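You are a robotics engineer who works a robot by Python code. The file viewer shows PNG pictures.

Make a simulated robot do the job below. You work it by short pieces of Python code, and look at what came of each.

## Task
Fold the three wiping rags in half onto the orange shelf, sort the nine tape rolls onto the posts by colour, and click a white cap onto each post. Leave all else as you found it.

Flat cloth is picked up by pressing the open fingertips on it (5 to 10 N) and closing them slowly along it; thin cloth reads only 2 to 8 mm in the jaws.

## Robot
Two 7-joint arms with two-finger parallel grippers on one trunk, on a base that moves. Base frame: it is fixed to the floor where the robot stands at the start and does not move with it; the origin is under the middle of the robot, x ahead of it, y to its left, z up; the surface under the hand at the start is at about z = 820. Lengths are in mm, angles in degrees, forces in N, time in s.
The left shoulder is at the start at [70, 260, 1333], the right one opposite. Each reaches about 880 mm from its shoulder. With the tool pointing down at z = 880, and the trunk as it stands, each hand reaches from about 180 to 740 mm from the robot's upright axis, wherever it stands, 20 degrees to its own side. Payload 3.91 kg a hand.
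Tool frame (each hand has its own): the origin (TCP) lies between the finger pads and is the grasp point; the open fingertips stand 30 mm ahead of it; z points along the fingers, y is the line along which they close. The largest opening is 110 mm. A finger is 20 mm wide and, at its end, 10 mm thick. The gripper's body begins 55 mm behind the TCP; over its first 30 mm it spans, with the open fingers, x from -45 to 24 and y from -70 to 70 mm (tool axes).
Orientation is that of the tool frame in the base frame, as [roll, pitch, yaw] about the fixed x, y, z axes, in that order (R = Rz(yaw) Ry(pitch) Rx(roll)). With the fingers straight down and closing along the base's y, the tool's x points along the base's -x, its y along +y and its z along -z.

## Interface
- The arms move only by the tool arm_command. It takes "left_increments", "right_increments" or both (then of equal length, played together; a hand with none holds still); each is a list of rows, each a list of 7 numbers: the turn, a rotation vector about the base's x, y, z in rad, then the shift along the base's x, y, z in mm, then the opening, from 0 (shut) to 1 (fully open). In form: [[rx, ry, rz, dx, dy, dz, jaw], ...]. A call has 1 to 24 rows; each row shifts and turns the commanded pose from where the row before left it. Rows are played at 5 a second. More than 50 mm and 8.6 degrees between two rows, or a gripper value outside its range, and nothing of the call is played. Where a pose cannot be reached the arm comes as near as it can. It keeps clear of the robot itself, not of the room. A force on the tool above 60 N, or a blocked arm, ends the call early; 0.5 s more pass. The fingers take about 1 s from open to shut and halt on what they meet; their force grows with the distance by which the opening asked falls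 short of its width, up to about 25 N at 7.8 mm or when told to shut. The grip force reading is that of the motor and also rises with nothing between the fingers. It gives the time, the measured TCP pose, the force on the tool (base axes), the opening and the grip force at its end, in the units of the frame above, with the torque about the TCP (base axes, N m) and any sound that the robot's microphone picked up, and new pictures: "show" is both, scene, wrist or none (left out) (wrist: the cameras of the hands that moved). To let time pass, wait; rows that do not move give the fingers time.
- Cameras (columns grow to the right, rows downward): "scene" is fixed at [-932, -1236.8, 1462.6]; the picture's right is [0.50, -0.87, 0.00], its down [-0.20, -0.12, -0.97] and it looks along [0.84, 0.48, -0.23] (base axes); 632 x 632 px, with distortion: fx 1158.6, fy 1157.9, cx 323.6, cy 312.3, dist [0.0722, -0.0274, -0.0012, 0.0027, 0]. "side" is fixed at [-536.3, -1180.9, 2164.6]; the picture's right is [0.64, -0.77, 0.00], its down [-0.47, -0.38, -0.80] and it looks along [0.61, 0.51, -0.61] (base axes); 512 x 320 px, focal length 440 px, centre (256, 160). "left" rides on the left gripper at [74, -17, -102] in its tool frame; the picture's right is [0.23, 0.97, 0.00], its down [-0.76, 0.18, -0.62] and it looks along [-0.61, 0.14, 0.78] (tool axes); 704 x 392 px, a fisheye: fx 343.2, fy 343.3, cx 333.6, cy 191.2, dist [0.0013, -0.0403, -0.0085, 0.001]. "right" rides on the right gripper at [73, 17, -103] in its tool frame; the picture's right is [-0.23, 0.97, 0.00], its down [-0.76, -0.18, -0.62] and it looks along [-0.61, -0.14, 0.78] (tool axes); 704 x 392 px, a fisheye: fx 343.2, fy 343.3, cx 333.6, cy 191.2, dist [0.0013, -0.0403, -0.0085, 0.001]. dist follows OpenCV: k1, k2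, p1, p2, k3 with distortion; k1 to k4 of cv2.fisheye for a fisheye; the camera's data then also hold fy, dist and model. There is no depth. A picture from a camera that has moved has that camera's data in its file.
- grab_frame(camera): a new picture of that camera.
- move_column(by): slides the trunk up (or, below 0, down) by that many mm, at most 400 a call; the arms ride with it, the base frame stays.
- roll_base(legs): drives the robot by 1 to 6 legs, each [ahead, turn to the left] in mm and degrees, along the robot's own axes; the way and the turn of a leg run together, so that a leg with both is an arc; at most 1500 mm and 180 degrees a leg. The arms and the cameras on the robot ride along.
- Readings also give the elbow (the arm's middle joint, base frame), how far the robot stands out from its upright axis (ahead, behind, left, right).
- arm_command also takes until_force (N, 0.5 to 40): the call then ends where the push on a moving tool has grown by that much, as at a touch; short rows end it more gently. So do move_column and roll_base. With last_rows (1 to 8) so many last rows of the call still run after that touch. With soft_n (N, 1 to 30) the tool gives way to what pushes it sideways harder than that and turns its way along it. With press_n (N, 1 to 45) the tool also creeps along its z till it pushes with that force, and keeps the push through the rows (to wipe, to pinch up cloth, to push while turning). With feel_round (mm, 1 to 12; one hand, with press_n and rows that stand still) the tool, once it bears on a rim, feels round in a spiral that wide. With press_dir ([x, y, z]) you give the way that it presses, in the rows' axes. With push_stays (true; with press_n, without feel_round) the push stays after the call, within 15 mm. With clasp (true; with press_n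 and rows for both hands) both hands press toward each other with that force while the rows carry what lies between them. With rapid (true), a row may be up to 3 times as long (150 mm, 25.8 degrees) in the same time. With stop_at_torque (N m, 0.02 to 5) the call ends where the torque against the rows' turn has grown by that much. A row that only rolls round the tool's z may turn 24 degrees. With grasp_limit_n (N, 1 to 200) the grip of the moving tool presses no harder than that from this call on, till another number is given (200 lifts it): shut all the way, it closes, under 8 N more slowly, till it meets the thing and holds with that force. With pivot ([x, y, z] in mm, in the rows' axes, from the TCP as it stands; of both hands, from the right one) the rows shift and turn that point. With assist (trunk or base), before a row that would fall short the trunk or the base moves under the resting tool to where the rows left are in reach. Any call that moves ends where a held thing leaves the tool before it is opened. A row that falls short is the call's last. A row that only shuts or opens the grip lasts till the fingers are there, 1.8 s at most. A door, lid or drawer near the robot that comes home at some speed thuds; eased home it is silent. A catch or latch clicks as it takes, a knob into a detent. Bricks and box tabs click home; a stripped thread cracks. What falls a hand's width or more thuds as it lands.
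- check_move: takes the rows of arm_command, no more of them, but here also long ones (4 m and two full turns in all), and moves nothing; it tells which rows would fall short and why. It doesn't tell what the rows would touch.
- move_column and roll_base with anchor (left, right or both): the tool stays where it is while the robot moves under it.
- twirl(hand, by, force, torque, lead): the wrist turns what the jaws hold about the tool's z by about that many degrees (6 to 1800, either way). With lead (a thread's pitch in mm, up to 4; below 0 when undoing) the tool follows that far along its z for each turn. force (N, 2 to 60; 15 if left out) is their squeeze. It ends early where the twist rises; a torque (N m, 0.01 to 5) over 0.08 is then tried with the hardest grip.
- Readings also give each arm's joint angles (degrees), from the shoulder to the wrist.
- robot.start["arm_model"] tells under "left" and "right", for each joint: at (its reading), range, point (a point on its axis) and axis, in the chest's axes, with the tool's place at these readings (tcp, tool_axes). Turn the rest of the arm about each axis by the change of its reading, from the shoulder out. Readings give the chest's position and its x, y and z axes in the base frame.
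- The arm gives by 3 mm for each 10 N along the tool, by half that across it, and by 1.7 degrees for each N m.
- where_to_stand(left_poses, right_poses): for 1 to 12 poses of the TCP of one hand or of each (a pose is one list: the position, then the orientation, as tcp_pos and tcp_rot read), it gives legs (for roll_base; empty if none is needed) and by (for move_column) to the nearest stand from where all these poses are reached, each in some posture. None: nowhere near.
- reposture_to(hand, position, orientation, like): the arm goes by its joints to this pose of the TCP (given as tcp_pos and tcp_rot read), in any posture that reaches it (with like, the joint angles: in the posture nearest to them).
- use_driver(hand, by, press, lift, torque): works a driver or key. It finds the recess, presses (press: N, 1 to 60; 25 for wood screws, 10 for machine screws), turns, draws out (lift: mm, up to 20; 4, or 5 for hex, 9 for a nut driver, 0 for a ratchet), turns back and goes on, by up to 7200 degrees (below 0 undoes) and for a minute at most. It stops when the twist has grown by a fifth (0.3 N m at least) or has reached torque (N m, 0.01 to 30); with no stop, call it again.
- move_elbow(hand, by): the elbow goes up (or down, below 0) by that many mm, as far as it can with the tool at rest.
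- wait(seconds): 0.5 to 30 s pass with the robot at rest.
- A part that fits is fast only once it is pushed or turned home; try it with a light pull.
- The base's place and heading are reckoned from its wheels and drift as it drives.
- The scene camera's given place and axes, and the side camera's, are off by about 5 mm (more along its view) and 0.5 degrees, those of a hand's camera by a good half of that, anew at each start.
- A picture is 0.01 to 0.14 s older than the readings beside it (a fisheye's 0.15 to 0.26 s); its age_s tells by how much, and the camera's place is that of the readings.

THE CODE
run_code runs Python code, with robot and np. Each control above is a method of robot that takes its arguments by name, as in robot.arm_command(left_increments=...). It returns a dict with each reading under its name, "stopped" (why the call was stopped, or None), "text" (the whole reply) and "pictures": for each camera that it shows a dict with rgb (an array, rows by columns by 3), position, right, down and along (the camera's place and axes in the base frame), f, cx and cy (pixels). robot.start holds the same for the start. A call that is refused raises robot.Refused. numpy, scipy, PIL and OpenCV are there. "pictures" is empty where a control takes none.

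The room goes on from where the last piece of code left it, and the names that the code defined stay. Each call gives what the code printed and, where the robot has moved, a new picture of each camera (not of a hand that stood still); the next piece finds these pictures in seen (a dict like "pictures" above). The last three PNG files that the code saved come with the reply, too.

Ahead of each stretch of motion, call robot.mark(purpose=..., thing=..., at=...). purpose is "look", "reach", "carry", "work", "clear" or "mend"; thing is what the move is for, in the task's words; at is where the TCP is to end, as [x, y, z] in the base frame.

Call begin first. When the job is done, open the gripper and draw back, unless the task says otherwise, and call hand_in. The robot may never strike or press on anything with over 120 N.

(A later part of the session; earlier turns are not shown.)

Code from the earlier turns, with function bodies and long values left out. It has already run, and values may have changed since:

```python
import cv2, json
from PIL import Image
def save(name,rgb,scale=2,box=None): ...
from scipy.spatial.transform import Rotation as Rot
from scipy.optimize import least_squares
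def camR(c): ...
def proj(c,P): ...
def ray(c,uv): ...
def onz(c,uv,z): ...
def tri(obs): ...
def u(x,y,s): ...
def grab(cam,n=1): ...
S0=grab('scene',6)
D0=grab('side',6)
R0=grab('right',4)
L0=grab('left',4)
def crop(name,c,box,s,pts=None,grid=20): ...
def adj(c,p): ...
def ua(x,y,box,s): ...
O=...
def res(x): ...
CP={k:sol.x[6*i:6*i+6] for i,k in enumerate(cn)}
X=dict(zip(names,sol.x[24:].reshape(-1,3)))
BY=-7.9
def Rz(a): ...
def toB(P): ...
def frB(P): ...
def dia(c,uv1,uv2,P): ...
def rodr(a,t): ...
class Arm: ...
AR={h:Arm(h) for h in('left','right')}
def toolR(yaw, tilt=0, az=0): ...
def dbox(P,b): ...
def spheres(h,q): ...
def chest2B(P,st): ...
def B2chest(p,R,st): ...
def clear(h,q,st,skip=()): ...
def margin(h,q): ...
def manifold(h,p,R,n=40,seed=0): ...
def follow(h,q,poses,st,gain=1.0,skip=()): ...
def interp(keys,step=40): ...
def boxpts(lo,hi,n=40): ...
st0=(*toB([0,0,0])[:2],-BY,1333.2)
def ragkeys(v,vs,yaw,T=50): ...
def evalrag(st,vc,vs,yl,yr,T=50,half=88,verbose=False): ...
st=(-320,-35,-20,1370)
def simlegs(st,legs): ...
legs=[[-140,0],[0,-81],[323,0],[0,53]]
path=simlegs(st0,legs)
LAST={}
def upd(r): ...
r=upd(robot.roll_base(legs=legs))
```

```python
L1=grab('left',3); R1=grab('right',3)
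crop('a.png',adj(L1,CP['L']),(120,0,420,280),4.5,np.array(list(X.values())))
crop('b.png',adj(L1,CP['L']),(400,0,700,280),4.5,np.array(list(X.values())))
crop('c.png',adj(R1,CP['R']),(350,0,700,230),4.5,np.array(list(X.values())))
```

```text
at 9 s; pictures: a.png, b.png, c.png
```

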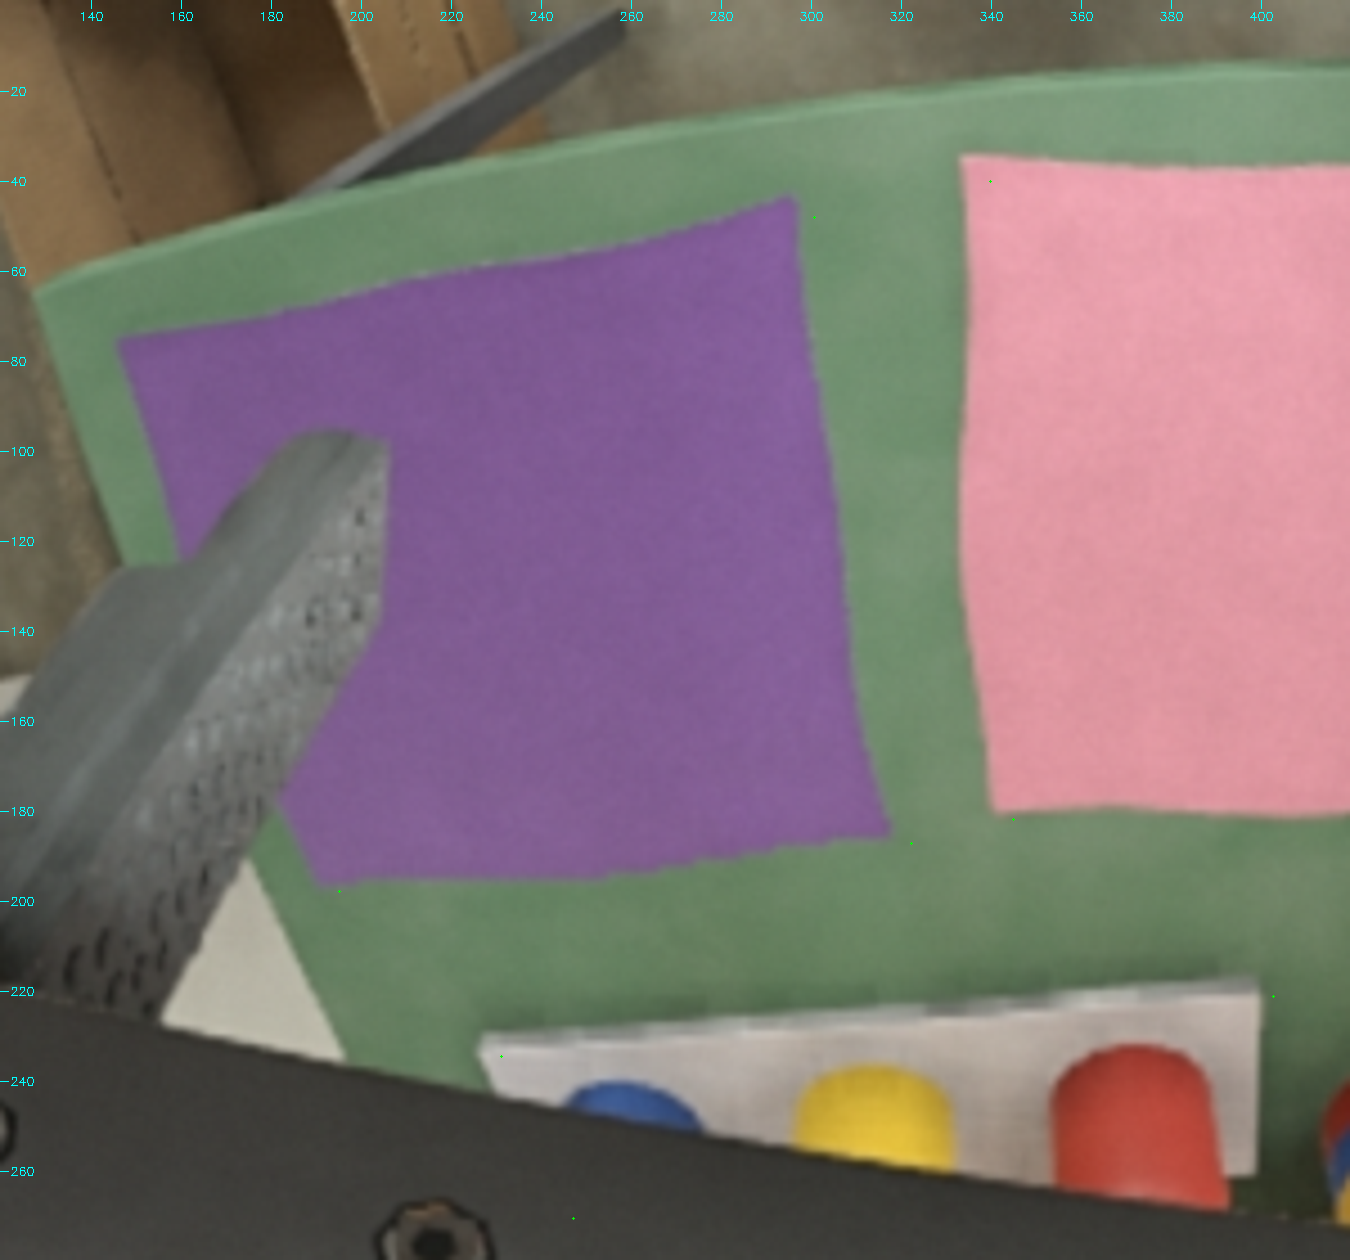

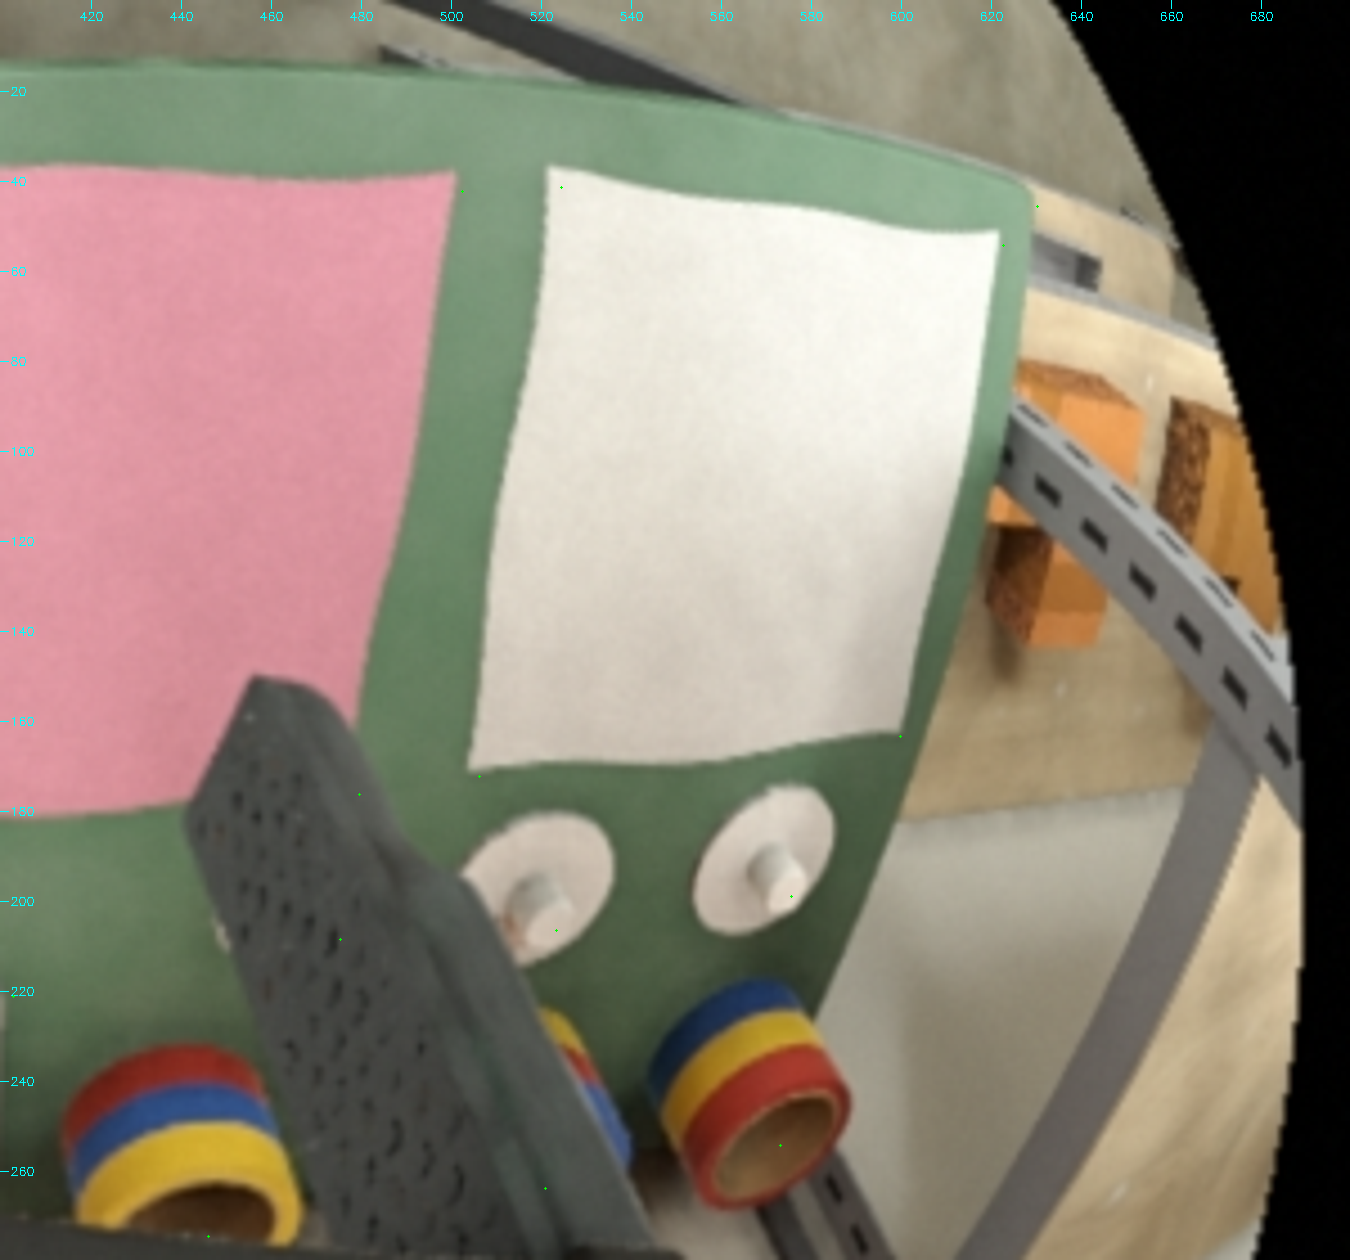

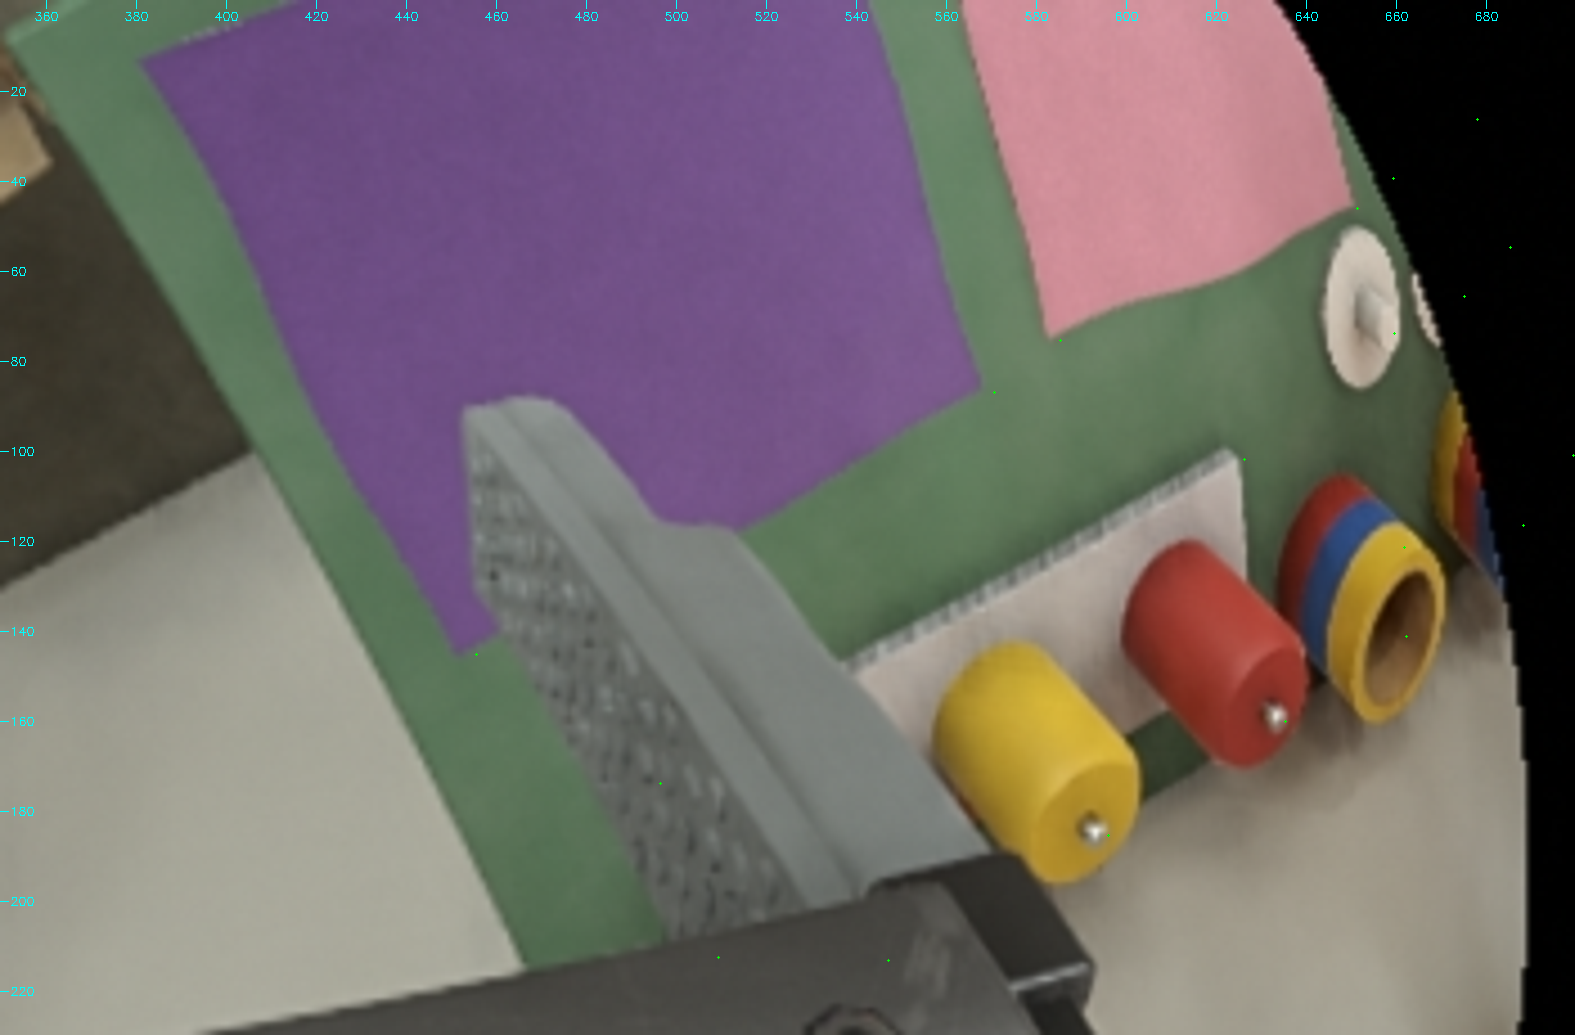

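```python
def adjc(c,p):
    # mount error in the camera's own axes
    R=camR(c); c2=dict(c); c2['position']=np.array(c['position'],float)+p[:3]@R
    c2['right'],c2['down'],c2['along']=Rot.from_rotvec(p[3:6]).as_matrix().T@R
    return c2
def drift(c,d):
    if d is None: return c
    Q=Rz(d[2]); c2=dict(c); c2['position']=Q@np.array(c['position'],float)+[d[0],d[1],0]
    c2['right'],c2['down'],c2['along']=camR(c)@Q.T
    return c2
VIEWS={'S':(S0,'S',0),'D':(D0,'D',0),'R':(R0,'R',0),'L':(L0,'L',0),'L1':(L1,'L',1),'R1':(R1,'R',1)}
def addobs(view,box,s,d):
    for n,(x,y) in d.items(): O.setdefault(n,(None,{}))[1][view]=ua(x,y,box,s)
O['pu_nr']=(821,dict(S=u(875,1207,2))); O['tab_nr']=(820,dict(S=u(899,1245,2)))
addobs('L1',(120,0),4.5,dict(pu_nr=(116,340),pu_nl=(795,194),pu_fl=(893,835),pu_fr=(318,887),pi_nr=(960,154),pi_fr=(993,813),base_nr=(479,1049),base_nl=(1261,992),tab_nr=(34,293)))
addobs('L1',(400,0),4.5,dict(pi_nl=(456,171),wh_nr=(548,165),wh_nl=(1000,231),wh_fl=(900,731),wh_fr=(468,771),tab_nl=(1035,190),cap3=(787,893),st3=(776,1144)))
addobs('R1',(350,0),4.5,dict(pu_nr=(139,61),pu_fl=(984,388),pu_fr=(456,658),pi_fr=(1047,339),base_nl=(1238,458),yelpin=(1098,834),redpin=(1278,720),st1=(1399,637)))
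def BA(nst,verbose=True):
    global X,MP,DR
    names=list(O); mk=['S','D','R','L']
    def unpack(x):
        mp={k:x[6*i:6*i+6] for i,k in enumerate(mk)}; dr=[None]+[x[24+3*i:27+3*i] for i in range(nst)]
        return mp,dr,x[24+3*nst:].reshape(-1,3)
    def res(x):
        mp,dr,XX=unpack(x); r=[]
        for k in mk:
            f=1 if k in 'SD' else 0.6
            r+=list(mp[k][:3]/(4*f))+list(mp[k][3:]/np.radians(0.4*f))
        for i,n in enumerate(names):
            if O[n][0]: r.append((XX[i,2]-O[n][0])/0.7)
        for v,(c,m,k) in VIEWS.items():
            idx=[i for i,n in enumerate(names) if v in O[n][1]]
            if idx: r+=list(((proj(drift(adjc(c,mp[m]),dr[k]),XX[idx])-np.array([O[names[i]][1][v] for i in idx]))/0.5).ravel())
        return np.array(r)
    X0=[X[n] if n in X else onz(drift(VIEWS[list(O[n][1])[0]][0],None),list(O[n][1].values())[0],O[n][0] or 850)[0] for n in names]
    s=least_squares(res,np.r_[np.zeros(24+3*nst),np.ravel(X0)],loss='soft_l1',x_scale='jac')
    MP,DR,XX=unpack(s.x); X=dict(zip(names,XX))
    if verbose:
        for k in mk: print(k,MP[k][:3],np.degrees(MP[k][3:]).round(2).tolist())
        print([d if d is None else d.round(2).tolist() for d in DR])
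        for n in names: print(n,toB(X[n]),[(v,(proj(view(v),X[n])[0]-uv).round(1).tolist()) for v,uv in O[n][1].items() if np.abs(proj(view(v),X[n])[0]-uv).max()>0.6])
def view(v): c,m,k=VIEWS[v]; return drift(adjc(c,MP[m]),DR[k])
BA(1)
```

```text
S [-0.7  0.2  2.7] [-0.06, -0.06, -0.4]
D [-0.6 -1.3 -6.9] [0.05, 0.06, -0.18]
R [-0.9 -0.4  0.2] [-0.04, -0.13, -0.04]
L [ 0.4 -0.7  2.6] [0.24, -0.05, -0.32]
[None, [8.35, 4.26, 0.11]]
pu_fl [ 276.3 -171.4  821.1] []
pu_fr [ 275.4 -419.3  821.2] [('S', [0.8, -0.8]), ('R1', [-0.1, -1.1])]
pu_nl [  25.3 -168.6  820.8] [('D', [-0.9, -0.2])]
pi_fl [282.6 117.6 820.9] [('D', [-0.1, -0.8])]
pi_fr [ 269.6 -131.1  820.8] [('S', [0.9, -0.4])]
pi_nl [ 31.2 132.6 821.1] [('D', [0.1, -0.7])]
pi_nr [  18.1 -115.4  822. ] []
wh_fl [274.5 421.7 821.1] []
wh_fr [278.4 172.3 820.8] []
wh_nr [ 26.3 170.5 821. ] []
wh_nl [ 22.6 420.3 821. ] []
tab_nl [ -0.7 447.2 819.9] [('L1', [-0.2, 0.7])]
sh_nr [ 264.2 -444.5 1237.1] []
sh_nl [ 258.9  447.  1236.9] []
redpin [426.5 -85.1 921.7] []
bluepin [ 425.6 -315.   922.3] []
yelpin [ 425.2 -199.8  922.1] []
cap1 [336.6 108.2 847.8] []
cap2 [344.5 215.2 849. ] []
cap3 [345.2 355.7 845.7] [('R', [0.6, 0.3]), ('L', [-0.8, 0.0])]
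st1 [472.   55.7 891. ] []
st2 [473.1 229.1 891.8] []
st3 [474.2 377.3 892.9] []
base_nl [368.  -28.3 830. ] []
base_nr [ 367.8 -370.9  830.9] [('D', [0.6, 0.8])]
base_fr [ 485.1 -371.6  830.7] []
pu_nr [  25.6 -417.2  821.4] []
tab_nr [  -0.2 -449.1  819.5] []
at 9 s; pictures: none, as the robot has not moved
```

```python
DK=DR[1].copy()
def B2O(p,R=None):
    w=frB(p); o=Rz(-DK[2])@(w-np.array([DK[0],DK[1],0]))
    return o if R is None else (o,Rz(BY-DK[2])@R)
def O2B(o,R=None):
    p=toB(Rz(DK[2])@np.array(o,float)+np.array([DK[0],DK[1],0]))
    return p if R is None else (p,Rz(DK[2]-BY)@R)
def poseB(h): return O2B(LAST[h+'_tcp_pos'],Rot.from_euler('xyz',LAST[h+'_tcp_rot'],degrees=True).as_matrix())
def stand():
    p=O2B(LAST['chest position']); a=LAST['chest axes'][0]
    # chest axes are given as a matrix whose first row is the x axis
    return (p[0],p[1],np.degrees(np.arctan2(a[1],a[0]))+DK[2]-BY,p[2])
def qnow(h): return np.array(LAST[h+'_joint angles'])
def status(r=None):
    if r is not None:
        upd(r)
        extra={k:v for k,v in r.items() if k not in robot.start and k!='pictures'}
        print('t',r.get('time_s'),'stopped:',r['stopped'],extra)
    for h in AR:
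        p,R=poseB(h); print(h,p,'z',R[:,2].round(3).tolist(),'x',R[:,0].round(3).tolist(),'w',LAST[h+'_width'],'g',LAST[h+'_grip_force'],'F',LAST[h+'_ft_force'],'q',qnow(h).round(),'el',O2B(LAST[h+'_elbow']).round(),clear(h,qnow(h),stand()))
print(stand()); status()
st=stand()
tp,tR=[150.5,-385,945],toolR(-90)
q,ok=AR['right'].ik(*B2chest(tp,tR,st),[85,16,-112,76,-66,0,41]); print(q,ok)
o,Ro=B2O(tp,tR)
robot.mark(purpose='reach',thing='purple rag',at=B2O([150.5,-385,851]).tolist())
try:
    r=robot.reposture_to(hand='right',position=o.tolist(),orientation=Rot.from_matrix(Ro).as_euler('xyz',degrees=True).tolist(),like=q.tolist()); status(r)
except robot.Refused as e: print('refused',e)
```

```text
(np.float64(-317.347651870114), np.float64(-44.168788523580616), np.float64(-19.541473822355456), np.float64(1333.2))
left [  -8.5 -109.7 1199.5] z [-0.002, 0.001, -1.0] x [-0.942, 0.337, 0.002] w 110.0 g 0.0 F [0.1, 0.0, 0.0] q [ 125.    4.  -96.  134.  -62.   22. -137.] el [ 130.   73. 1548.] (73, 'chest')
right [  -8.  -470.9 1200.5] z [0.004, 0.002, -1.0] x [-0.942, 0.337, -0.003] w 110.0 g 0.1 F [-0.2, -0.1, 0.3] q [-42. 141.  46. 126. -61.  24. 169.] el [-203. -591. 1551.] (196, 'chest')
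[  86.3   17.7 -110.4   82.3  -68.2   -0.7   45.5] True
refused it found no way there; nothing moved
at 9 s; pictures: scene, side
```

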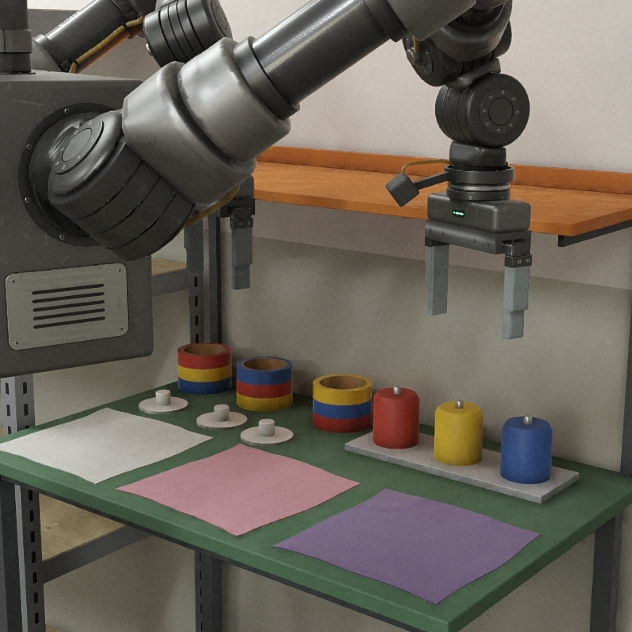

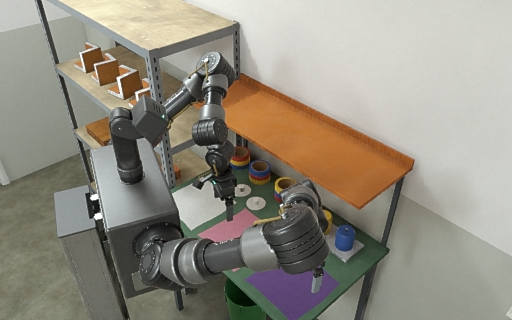

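```python
def mkrows(h,poses,jaws,start=None):
    p,R=start if start is not None else poseB(h); rows=[]; Q=Rz(BY-DK[2])
    for (p1,R1),j in zip(poses,jaws):
        rv=Q@Rot.from_matrix(R1@R.T).as_rotvec(); d=Q@(np.array(p1,float)-p)
        rows.append([*map(float,rv),*map(float,d),float(np.clip(j/110,0,1))]); p,R=np.array(p1,float),R1
    return rows
print(robot.check_move(right_increments=mkrows('right',[(tp,tR)],[110]))['text'])
print(robot.check_move(right_increments=mkrows('right',[([150.5,-385,851],tR)],[110]))['text'])
print(robot.check_move(left_increments=mkrows('left',[([150.5,-203,945],tR),([150.5,-203,851],tR)],[110,110]))['text'])
def jdev(h,q0,q1):
    P=np.array([AR[h].fk(q0+(q1-q0)*t)[0] for t in np.linspace(0,1,15)]); a,b=P[0],P[-1]
    t=np.clip((P-a)@(b-a)/((b-a)@(b-a)),0,1); return np.linalg.norm(P-a-t[:,None]*(b-a),axis=1).max().round(),(min(a[2],b[2])-P[:,2].min()).round()
q0=qnow('right')
for p in ([150,-385,945],[130,-420,1000],[100,-470,1000],[80,-500,1050],[50,-530,1050],[60,-520,980],[20,-560,1080]):
    for qi in ([85,16,-112,76,-66,0,41],[60,30,-85,90,-80,0,41]):
        q,ok=AR['right'].ik(*B2chest(p,tR,st),qi); print(p,q.round(),ok,jdev('right',q0,q))
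```

```text
right hand would fall short: row 1 (row 1: joint 1, 2 at its end (1 is at the shoulder); short by 190.0 mm and 66.0 degrees; another posture of the arm reaches the last pose; with assist the robot looks for a place from which the rows are in reach)
right hand would fall short: row 1 (row 1: joint 1, 2 at its end (1 is at the shoulder); short by 259.0 mm and 73.0 degrees; another posture of the arm reaches the last pose; with assist the robot looks for a place from which the rows are in reach)
every row is in reach
[150, -385, 945] [  86.   18. -110.   82.  -68.   -1.   46.] True (np.float64(268.0), np.float64(36.0))
[150, -385, 945] [ 77.  19. -91.  79. -82. -11.  39.] True (np.float64(289.0), np.float64(40.0))
[130, -420, 1000] [  92.   25. -108.   91.  -72.    2.   47.] True (np.float64(250.0), np.float64(39.0))
[130, -420, 1000] [ 85.  26. -96.  89. -82.  -4.  43.] True (np.float64(264.0), np.float64(41.0))
[100, -470, 1000] [  93.   33. -110.   95.  -72.    1.   43.] True (np.float64(251.0), np.float64(34.0))
[100, -470, 1000] [ 85.  34. -95.  93. -82.  -5.  39.] True (np.float64(266.0), np.float64(33.0))
[80, -500, 1050] [  99.   39. -109.  100.  -76.    5.   41.] True (np.float64(244.0), np.float64(42.0))
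[80, -500, 1050] [  94.   40. -100.   99.  -82.    2.   40.] True (np.float64(252.0), np.float64(41.0))
[50, -530, 1050] [ 100.   45. -110.  104.  -76.    4.   39.] True (np.float64(240.0), np.float64(37.0))
[50, -530, 1050] [  94.   46. -101.  103.  -82.    1.   37.] True (np.float64(245.0), np.float64(35.0))
[60, -520, 980] [  92.   41. -112.   98.  -69.   -2.   37.] True (np.float64(248.0), np.float64(25.0))
[60, -520, 980] [ 80.  43. -92.  96. -82.  -8.  33.] True (np.float64(264.0), np.float64(20.0))
[20, -560, 1080] [ 104.   51. -110.  107.  -79.    6.   36.] True (np.float64(224.0), np.float64(41.0))
[20, -560, 1080] [ 101.   52. -105.  107.  -82.    5.   35.] True (np.float64(226.0), np.float64(39.0))
at 9 s; pictures: scene, side
```

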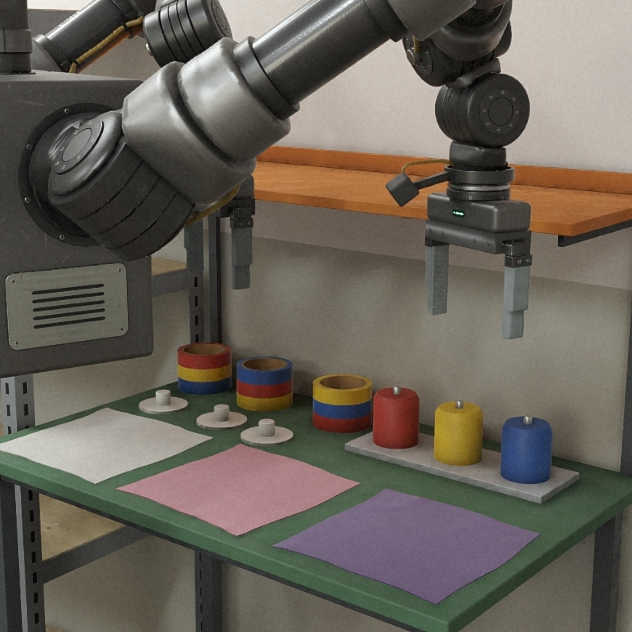

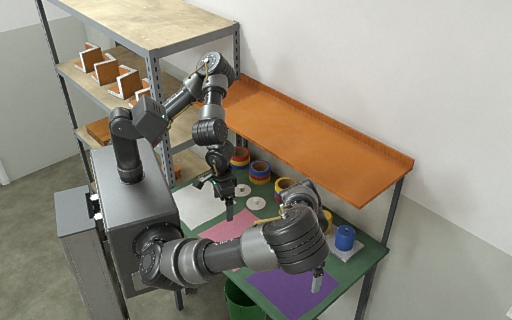

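```python
q1,_=AR['right'].ik(*B2chest(tp,tR,st),[85,16,-112,76,-66,0,41])
def fkB(h,q,st):
    p,R,_,_=AR[h].fk(q); return chest2B(p,st),Rz(st[2])@R
ps=[fkB('right',q0+(q1-q0)*t,st) for t in np.linspace(0,1,21)[1:]]
print(robot.check_move(right_increments=mkrows('right',ps,[110]*20))['text'])
from scipy.optimize import minimize
def cost(q):
    dv,sk=jdev2(q); p,R=fkB('right',q,st)
    ang=np.degrees(np.linalg.norm(Rot.from_matrix(R@tR.T).as_rotvec()))
    pen=max(0,dv-175)**2+max(0,sk-35)**2+max(0,q[1]-70)**2+max(0,45-q[0])**2+np.sum(np.maximum(0,8-margin('right',q))**2)+max(0,960-p[2])**2
    return np.linalg.norm(p-tp)+3*ang+pen
def jdev2(q):
    P=np.array([AR['right'].fk(q0+(q-q0)*t)[0] for t in np.linspace(0,1,11)]); a,b=P[0],P[-1]
    t=np.clip((P-a)@(b-a)/((b-a)@(b-a)),0,1); return np.linalg.norm(P-a-t[:,None]*(b-a),axis=1).max(),(min(a[2],b[2])-P[:,2].min())
s=minimize(cost,[70,60,-80,100,-70,0,60],method='Powell',options=dict(maxfev=3000))
qg=s.x; print(qg,s.fun,jdev2(qg),fkB('right',qg,st)[0],fkB('right',qg,st)[1].round(2).tolist())
```

```text
every row is in reach
[ 112.3   65.4 -119.5  123.1  -77.5    2.7   36.1] 331.2335178245254 (np.float64(175.4529896115841), np.float64(22.835572396299426)) [ -80.9 -580.8 1072.3] [[0.0, -1.0, 0.0], [-1.0, -0.0, 0.0], [-0.0, -0.0, -1.0]]
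at 9 s; pictures: scene, side
```

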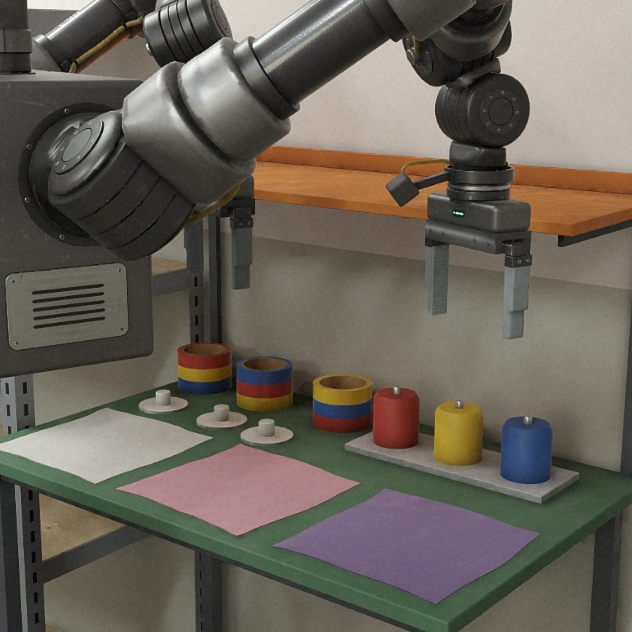

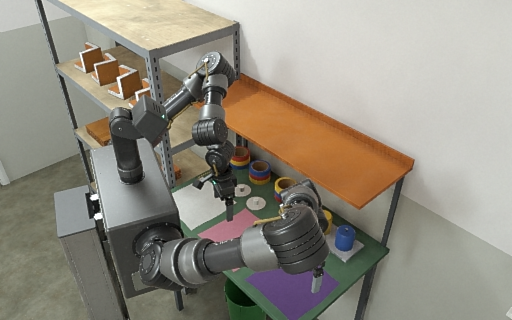

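```python
def plen(keys,ds=48,da=8.2):
    c=[0]
    for (p0,R0),(p1,R1) in zip(keys[:-1],keys[1:]):
        c.append(c[-1]+max(np.linalg.norm(np.array(p1,float)-p0)/ds,np.degrees(np.linalg.norm(Rot.from_matrix(R1@R0.T).as_rotvec()))/da,1e-6))
    return np.array(c)
def sample(keys,fr,c=None):
    c=plen(keys) if c is None else c; out=[]
    for f in fr:
        s=f*c[-1]; i=min(np.searchsorted(c,s,side='right')-1,len(keys)-2); t=(s-c[i])/(c[i+1]-c[i])
        (p0,R0),(p1,R1)=keys[i],keys[i+1]
        out.append((np.array(p0,float)*(1-t)+np.array(p1,float)*t,Rot.from_rotvec(Rot.from_matrix(R1@R0.T).as_rotvec()*t).as_matrix()@R0))
    return out
def ease(n,a=1,b=2):
    w=np.ones(n)
    for i in range(a): w[i]=min(w[i],(i+1)/(a+1))
    for i in range(b): w[n-1-i]=min(w[n-1-i],(i+1)/(b+1))
    return np.cumsum(w)/w.sum()
kr=[poseB('right')]+[fkB('right',q0+(q1-q0)*t,st) for t in np.linspace(0,1,21)[1:-1]]+[(np.array(tp),tR)]
kl=[poseB('left'),(np.array([150.5,-203,945]),tR)]
print(plen(kr)[-1],plen(kl)[-1])
n=int(np.ceil(plen(kr)[-1]+1.5)); fr=ease(n); jw=np.linspace(110,56,n+1)[1:]
jw=np.interp(np.arange(n),[n-9,n-1],[110,56])
RR=mkrows('right',sample(kr,fr),jw); RL=mkrows('left',sample(kl,ease(n,4,4)),jw)
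chk=robot.check_move(left_increments=RL,right_increments=RR)['text']; print(n,chk)
if chk=='every row is in reach':
    robot.mark(purpose='reach',thing='purple rag',at=B2O([150.5,-385,851]).tolist())
    status(robot.arm_command(left_increments=RL,right_increments=RR))
```

```text
23.42060077019142 13.376508275653347
Traceback (most recent call last):
  File "code18", line 25, in <module>
    chk=robot.check_move(left_increments=RL,right_increments=RR)['text']; print(n,chk)
        ~~~~~~~~~~~~~~~~^^^^^^^^^^^^^^^^^^^^^^^^^^^^^^^^^^^^^^^^
Refused: the rows must be a list of 1 to 24 entries
at 9 s; pictures: none, as the robot has not moved
```

```python
n=24; c=plen(kr,49.5,8.5); fr=ease(n,0,1); print(c[-1],np.diff(np.r_[0,fr]).max()*c[-1])
jw=np.interp(np.arange(n),[n-9,n-1],[110,56])
RR=mkrows('right',sample(kr,fr,c),jw); RL=mkrows('left',sample(kl,ease(n,4,4)),jw)
chk=robot.check_move(left_increments=RL,right_increments=RR)['text']; print(n,chk)
if chk=='every row is in reach':
    robot.mark(purpose='reach',thing='purple rag',at=B2O([150.5,-385,851]).tolist())
    status(robot.arm_command(left_increments=RL,right_increments=RR))
```

```text
22.65047620149033 0.9638500511272495
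24 every row is in reach
t 15.1 stopped: None {"left joints allow a turn about the tool's z of": [110.0, -250.0], "right joints allow a turn about the tool's z of": [130.0, -230.0]}
left [ 150.  -201.4  946.1] z [0.002, 0.003, -1.0] x [0.002, -1.0, -0.003] w 55.4 g 0.1 F [0.0, -0.1, 0.1] q [  89.   -3. -117.   84.  -63.    2.  -73.] el [ 175.    7. 1317.] (49, 'shelf', 5)
right [ 150.4 -384.   945.4] z [0.002, -0.003, -1.0] x [-0.005, -1.0, 0.003] w 56.0 g 0.1 F [-0.1, 0.1, 0.6] q [  84.   18. -106.   82.  -72.   -3.   44.] el [ -24. -520. 1288.] (49, 'shelf', 10)
at 15 s; pictures: scene, right, left, side
```

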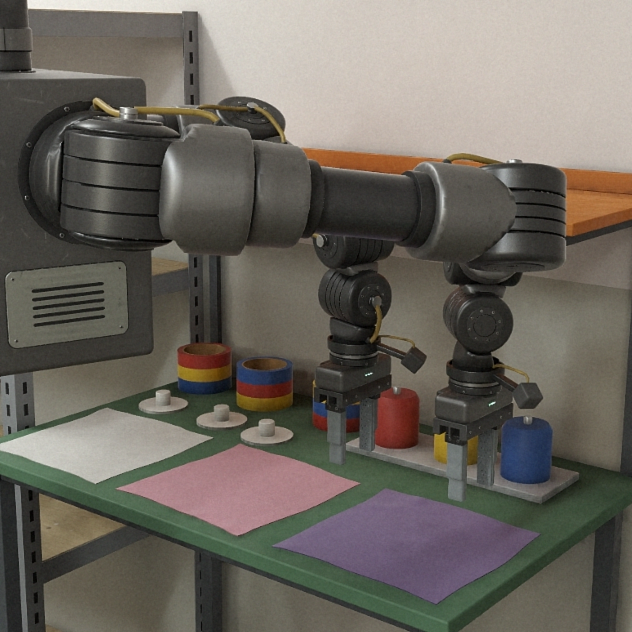

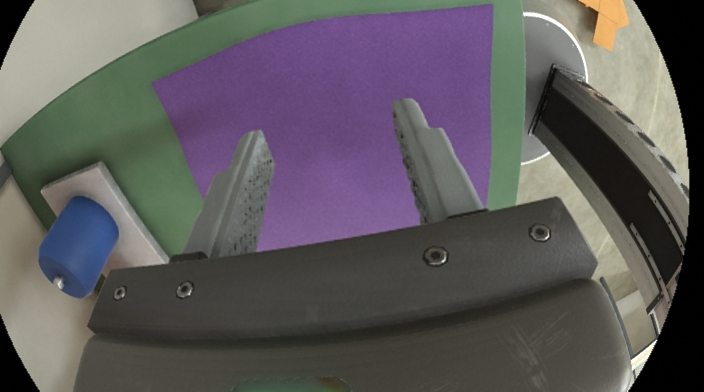

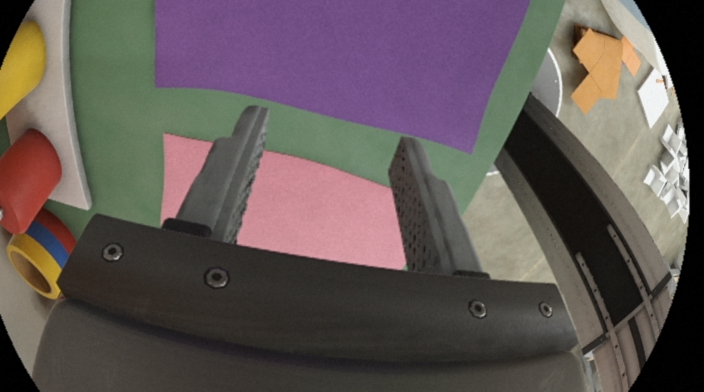

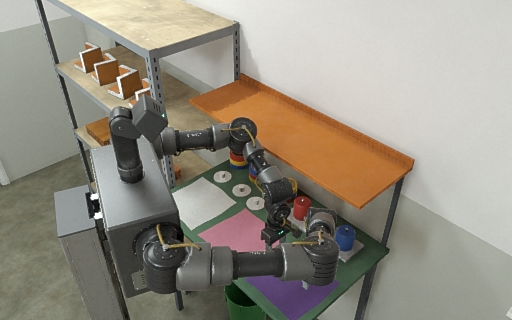

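```python
def cam(c,m):
    # camera with mount and drift corrected, in the bench frame
    c=adjc(c,MP[m])
    if m in 'LR': c=drift(c,DK)
    c2=dict(c); c2['position']=toB(c['position']); c2['right'],c2['down'],c2['along']=camR(c)@Rz(BY); return c2
def ortho(c,z,ur,vr,s=2):
    uu=np.arange(ur[1],ur[0],-1/s); vv=np.arange(vr[1],vr[0],-1/s); U,V=np.meshgrid(uu,vv,indexing='ij')
    P=np.stack([U.ravel(),V.ravel(),np.full(U.size,z)],1); p=proj(c,P).astype(np.float32)
    ang=((P-c['position'])@np.array(c['along']))/np.linalg.norm(P-c['position'],axis=1); p[ang<0.3]=-10
    im=cv2.remap(c['rgb'],p[:,0].reshape(U.shape),p[:,1].reshape(U.shape),cv2.INTER_CUBIC)
    for a in range(int(np.ceil(ur[0]/50)*50),int(ur[1]),50):
        y=int((ur[1]-a)*s); cv2.line(im,(0,y),(10,y),(0,255,255),1); cv2.putText(im,str(a),(12,y+4),0,0.4,(0,255,255),1)
        for b in range(int(np.ceil(vr[0]/50)*50),int(vr[1]),50):
            x=int((vr[1]-b)*s); cv2.drawMarker(im,(x,y),(0,255,255),cv2.MARKER_CROSS,5,1)
    for b in range(int(np.ceil(vr[0]/50)*50),int(vr[1]),50):
        x=int((vr[1]-b)*s); cv2.putText(im,str(b),(x-12,12),0,0.4,(0,255,255),1)
    return im
L2=grab('left',2); R2=grab('right',2)
cl,cr=cam(L2,'L'),cam(R2,'R')
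print(onz(cl,[(154.5,87),(473.5,153),(163,133)],821.5)); print(onz(cr,[(152,82.5),(493.5,4)],821.5))
print('floor clutter',onz(cl,[(572,95),(600,110),(640,80),(650,180),(685,215)],20))
Image.fromarray(np.hstack([ortho(cl,821.5,(0,320),(-460,-100)),ortho(cr,821.5,(0,320),(-460,-100))])).save('a.png')
for T in (45,55):
    kk={h:ragkeys(v,vs,-90,T) for h,v,vs in(('left',-203,-208),('right',-385,-390))}
    print(T,robot.check_move(left_increments=mkrows('left',kk['left'],[0]*6),right_increments=mkrows('right',kk['right'],[0]*6))['text'])
```

```text
[[ 281.2 -167.3  821.5]
 [  26.1 -166.8  821.5]
 [ 274.4 -127.5  821.5]]
[[ 286.1 -417.5  821.5]
 [  33.9 -416.   821.5]]
floor clutter [[ -777.4  -141.2    20. ]
 [ -969.4  -147.2    20. ]
 [-1161.5  -392.7    20. ]
 [-1721.     20.9    20. ]
 [-2850.9    83.1    20. ]]
45 every row is in reach
55 every row is in reach
at 15 s; pictures: scene, side, a.png
```

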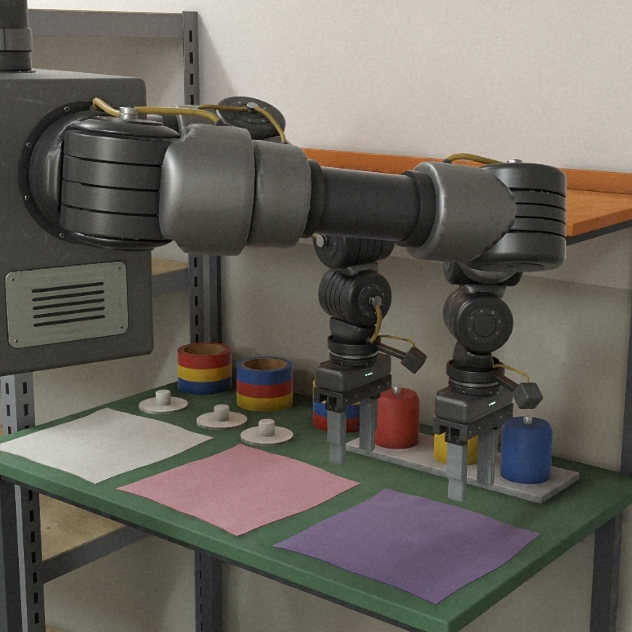

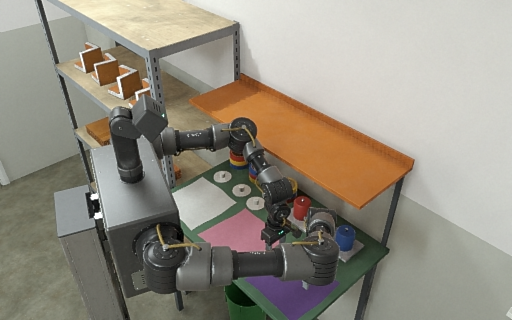

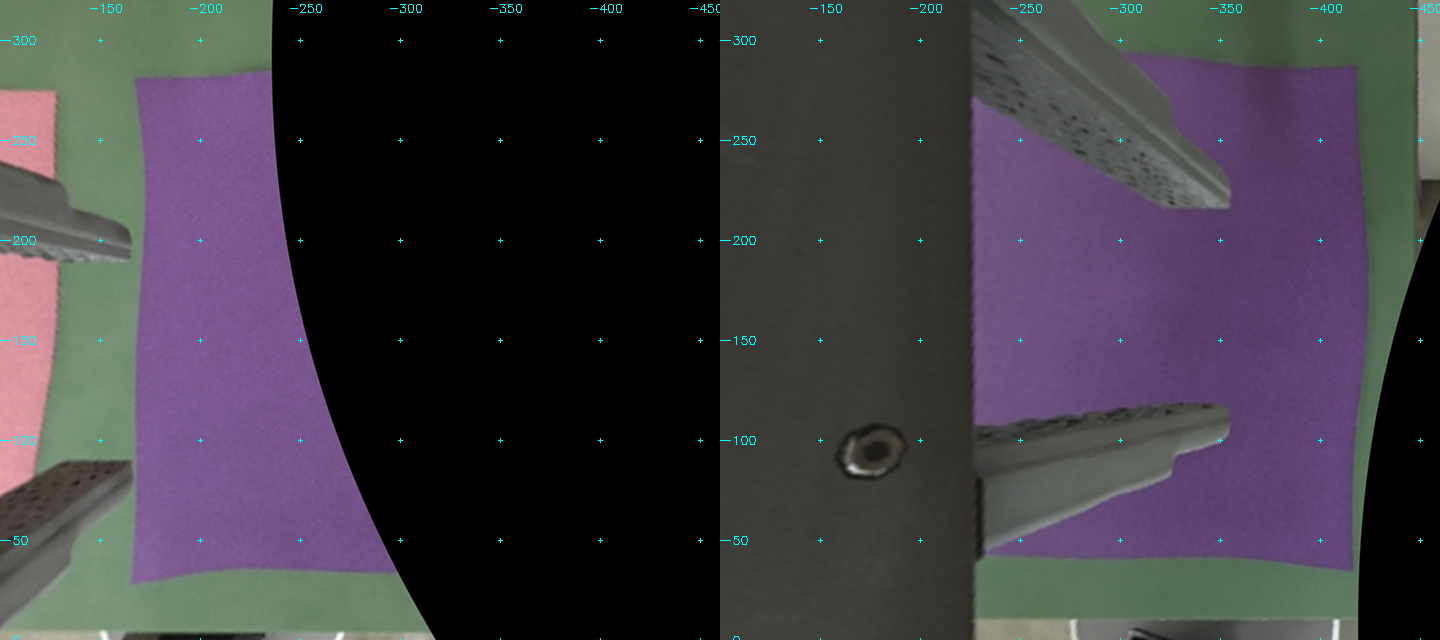

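```python
print(LAST['chest position'],LAST['chest axes'],LAST['robot x, y, heading'])
def tips(h,w=None):
    p,R=poseB(h); w=LAST[h+'_width'] if w is None else w
    return np.array([p+R@[x,s*(w/2+t),30] for s in(-1,1) for x in(-10,10) for t in(0,10)])
S2=grab('scene',3)
crop('a.png',cr,(200,80,480,200),5,tips('right'))
crop('b.png',cl,(200,80,480,200),5,tips('left'))
crop('c.png',cam(S2,'S'),(310,400,520,520),7,np.vstack([tips('left'),tips('right')]))
```

```text
[-94.8, -326.6, 1334.9] [[0.8862, -0.4633, -0.0002], [0.4633, 0.8862, 0.0001], [0.0001, -0.0001, 1.0]] [-93.5, -326.8, -27.6]
at 15 s; pictures: a.png, b.png, c.png
```

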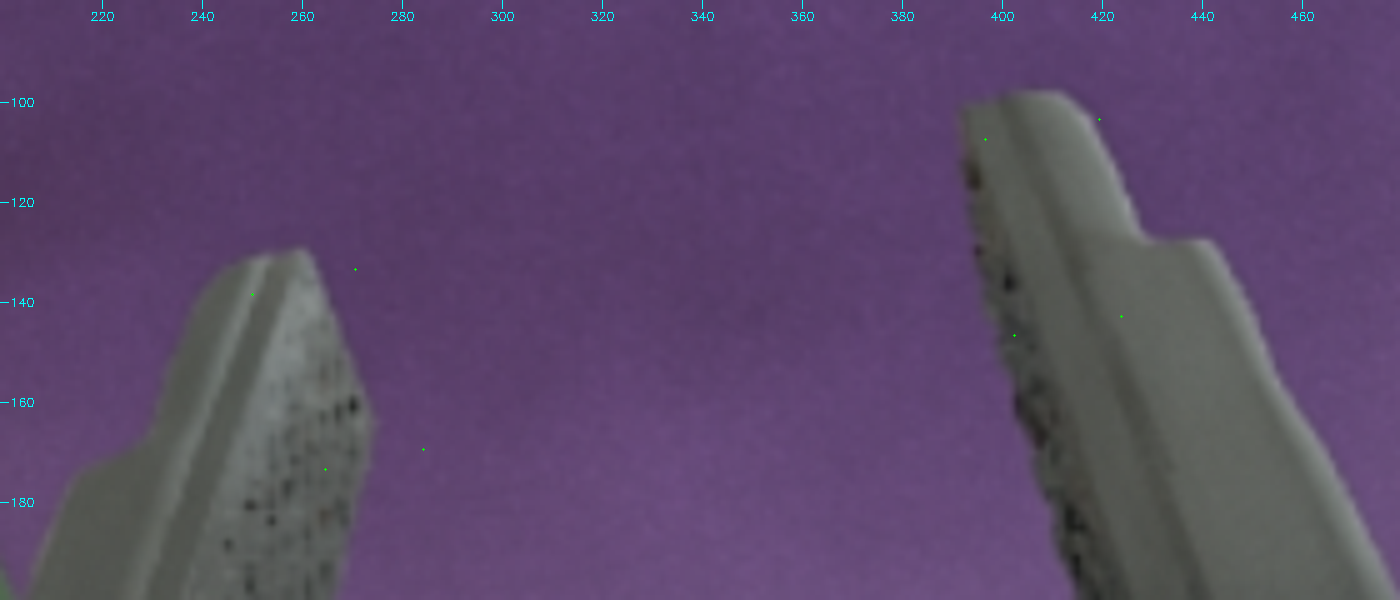

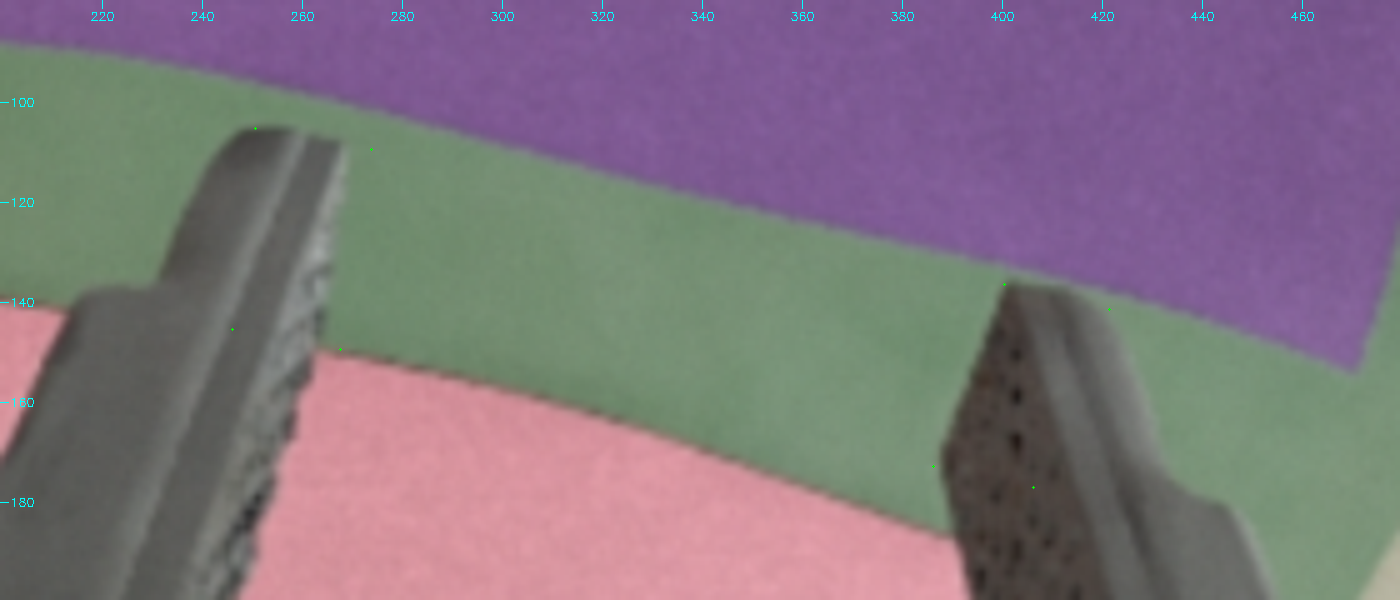

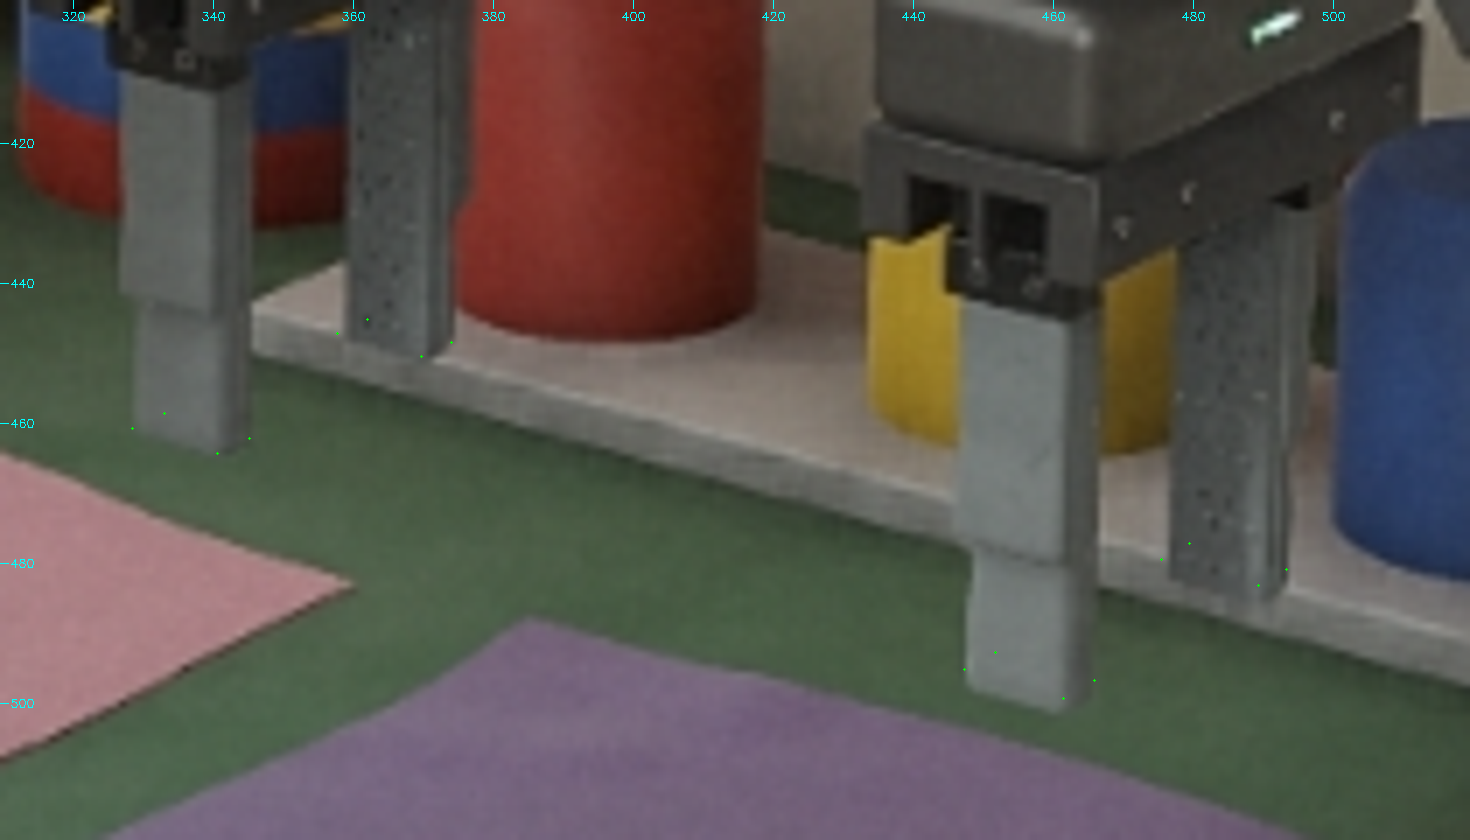

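```python
def toolO(h): return np.array(LAST[h+'_tcp_pos']),Rot.from_euler('xyz',LAST[h+'_tcp_rot'],degrees=True).as_matrix()
TIPS=[] # (view, tool pose in odometry frame, stand, width, sx, sy, outer, uv, same_hand)
def addtip(v,pose,k,w,sx,sy,uv,same=True,outer=0): TIPS.append((v,pose,k,w,sx,sy,outer,uv,same))
VIEWS.update(L2=(L2,'L',1),R2=(R2,'R',1))
b=(200,80)
for sx,sy,xy in((1,-1,(308,249)),(-1,-1,(377,423)),(1,1,(960,106))): addtip('R2',toolO('right'),1,56.0,sx,sy,ua(*xy,b,5))
for sx,sy,xy in((1,-1,(346,141)),(1,1,(1006,281)),(-1,1,(940,457))): addtip('L2',toolO('left'),1,55.4,sx,sy,ua(*xy,b,5))
def tool0(h): return np.array(robot.start[h+'_tcp_pos']),Rot.from_euler('xyz',robot.start[h+'_tcp_rot'],degrees=True).as_matrix()
pr=(np.array([151.4,-792.9,1200.5]),Rot.from_euler('xyz',[179.8,0.2,152.3],degrees=True).as_matrix())
pl=(np.array([201.3,-435.1,1199.5]),Rot.from_euler('xyz',[-180,-0.1,152.3],degrees=True).as_matrix())
addtip('R1',pr,1,110,1,1,ua(461,408,(350,0),4.5)); addtip('R1',pr,1,110,-1,1,ua(471,589,(350,0),4.5))
addtip('L1',pl,1,110,1,-1,ua(391,439,(120,0),4.5)); addtip('L1',pl,1,110,-1,-1,ua(384,634,(120,0),4.5))
addtip('L1',pl,1,110,1,1,ua(252,675,(400,0),4.5)); addtip('L1',pl,1,110,-1,1,ua(182,817,(400,0),4.5))
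b=(310,400)
addtip('S',toolO('right'),1,56,-1,-1,ua(1169,578,b,7),False); addtip('S',toolO('right'),1,56,1,-1,ua(1262,602,b,7),False)
addtip('S',toolO('left'),1,55.4,-1,-1,ua(345,338,b,7),False); addtip('S',toolO('left'),1,55.4,1,-1,ua(425,358,b,7),False)
crop('a.png',cl,(0,0,240,300),4.5,toB(np.array(list(X.values()))))
crop('b.png',cr,(0,50,240,320),4.5,toB(np.array(list(X.values()))))
crop('c.png',cr,(440,0,560,60),6,toB(np.array(list(X.values()))))
```

```text
at 15 s; pictures: a.png, b.png, c.png
```

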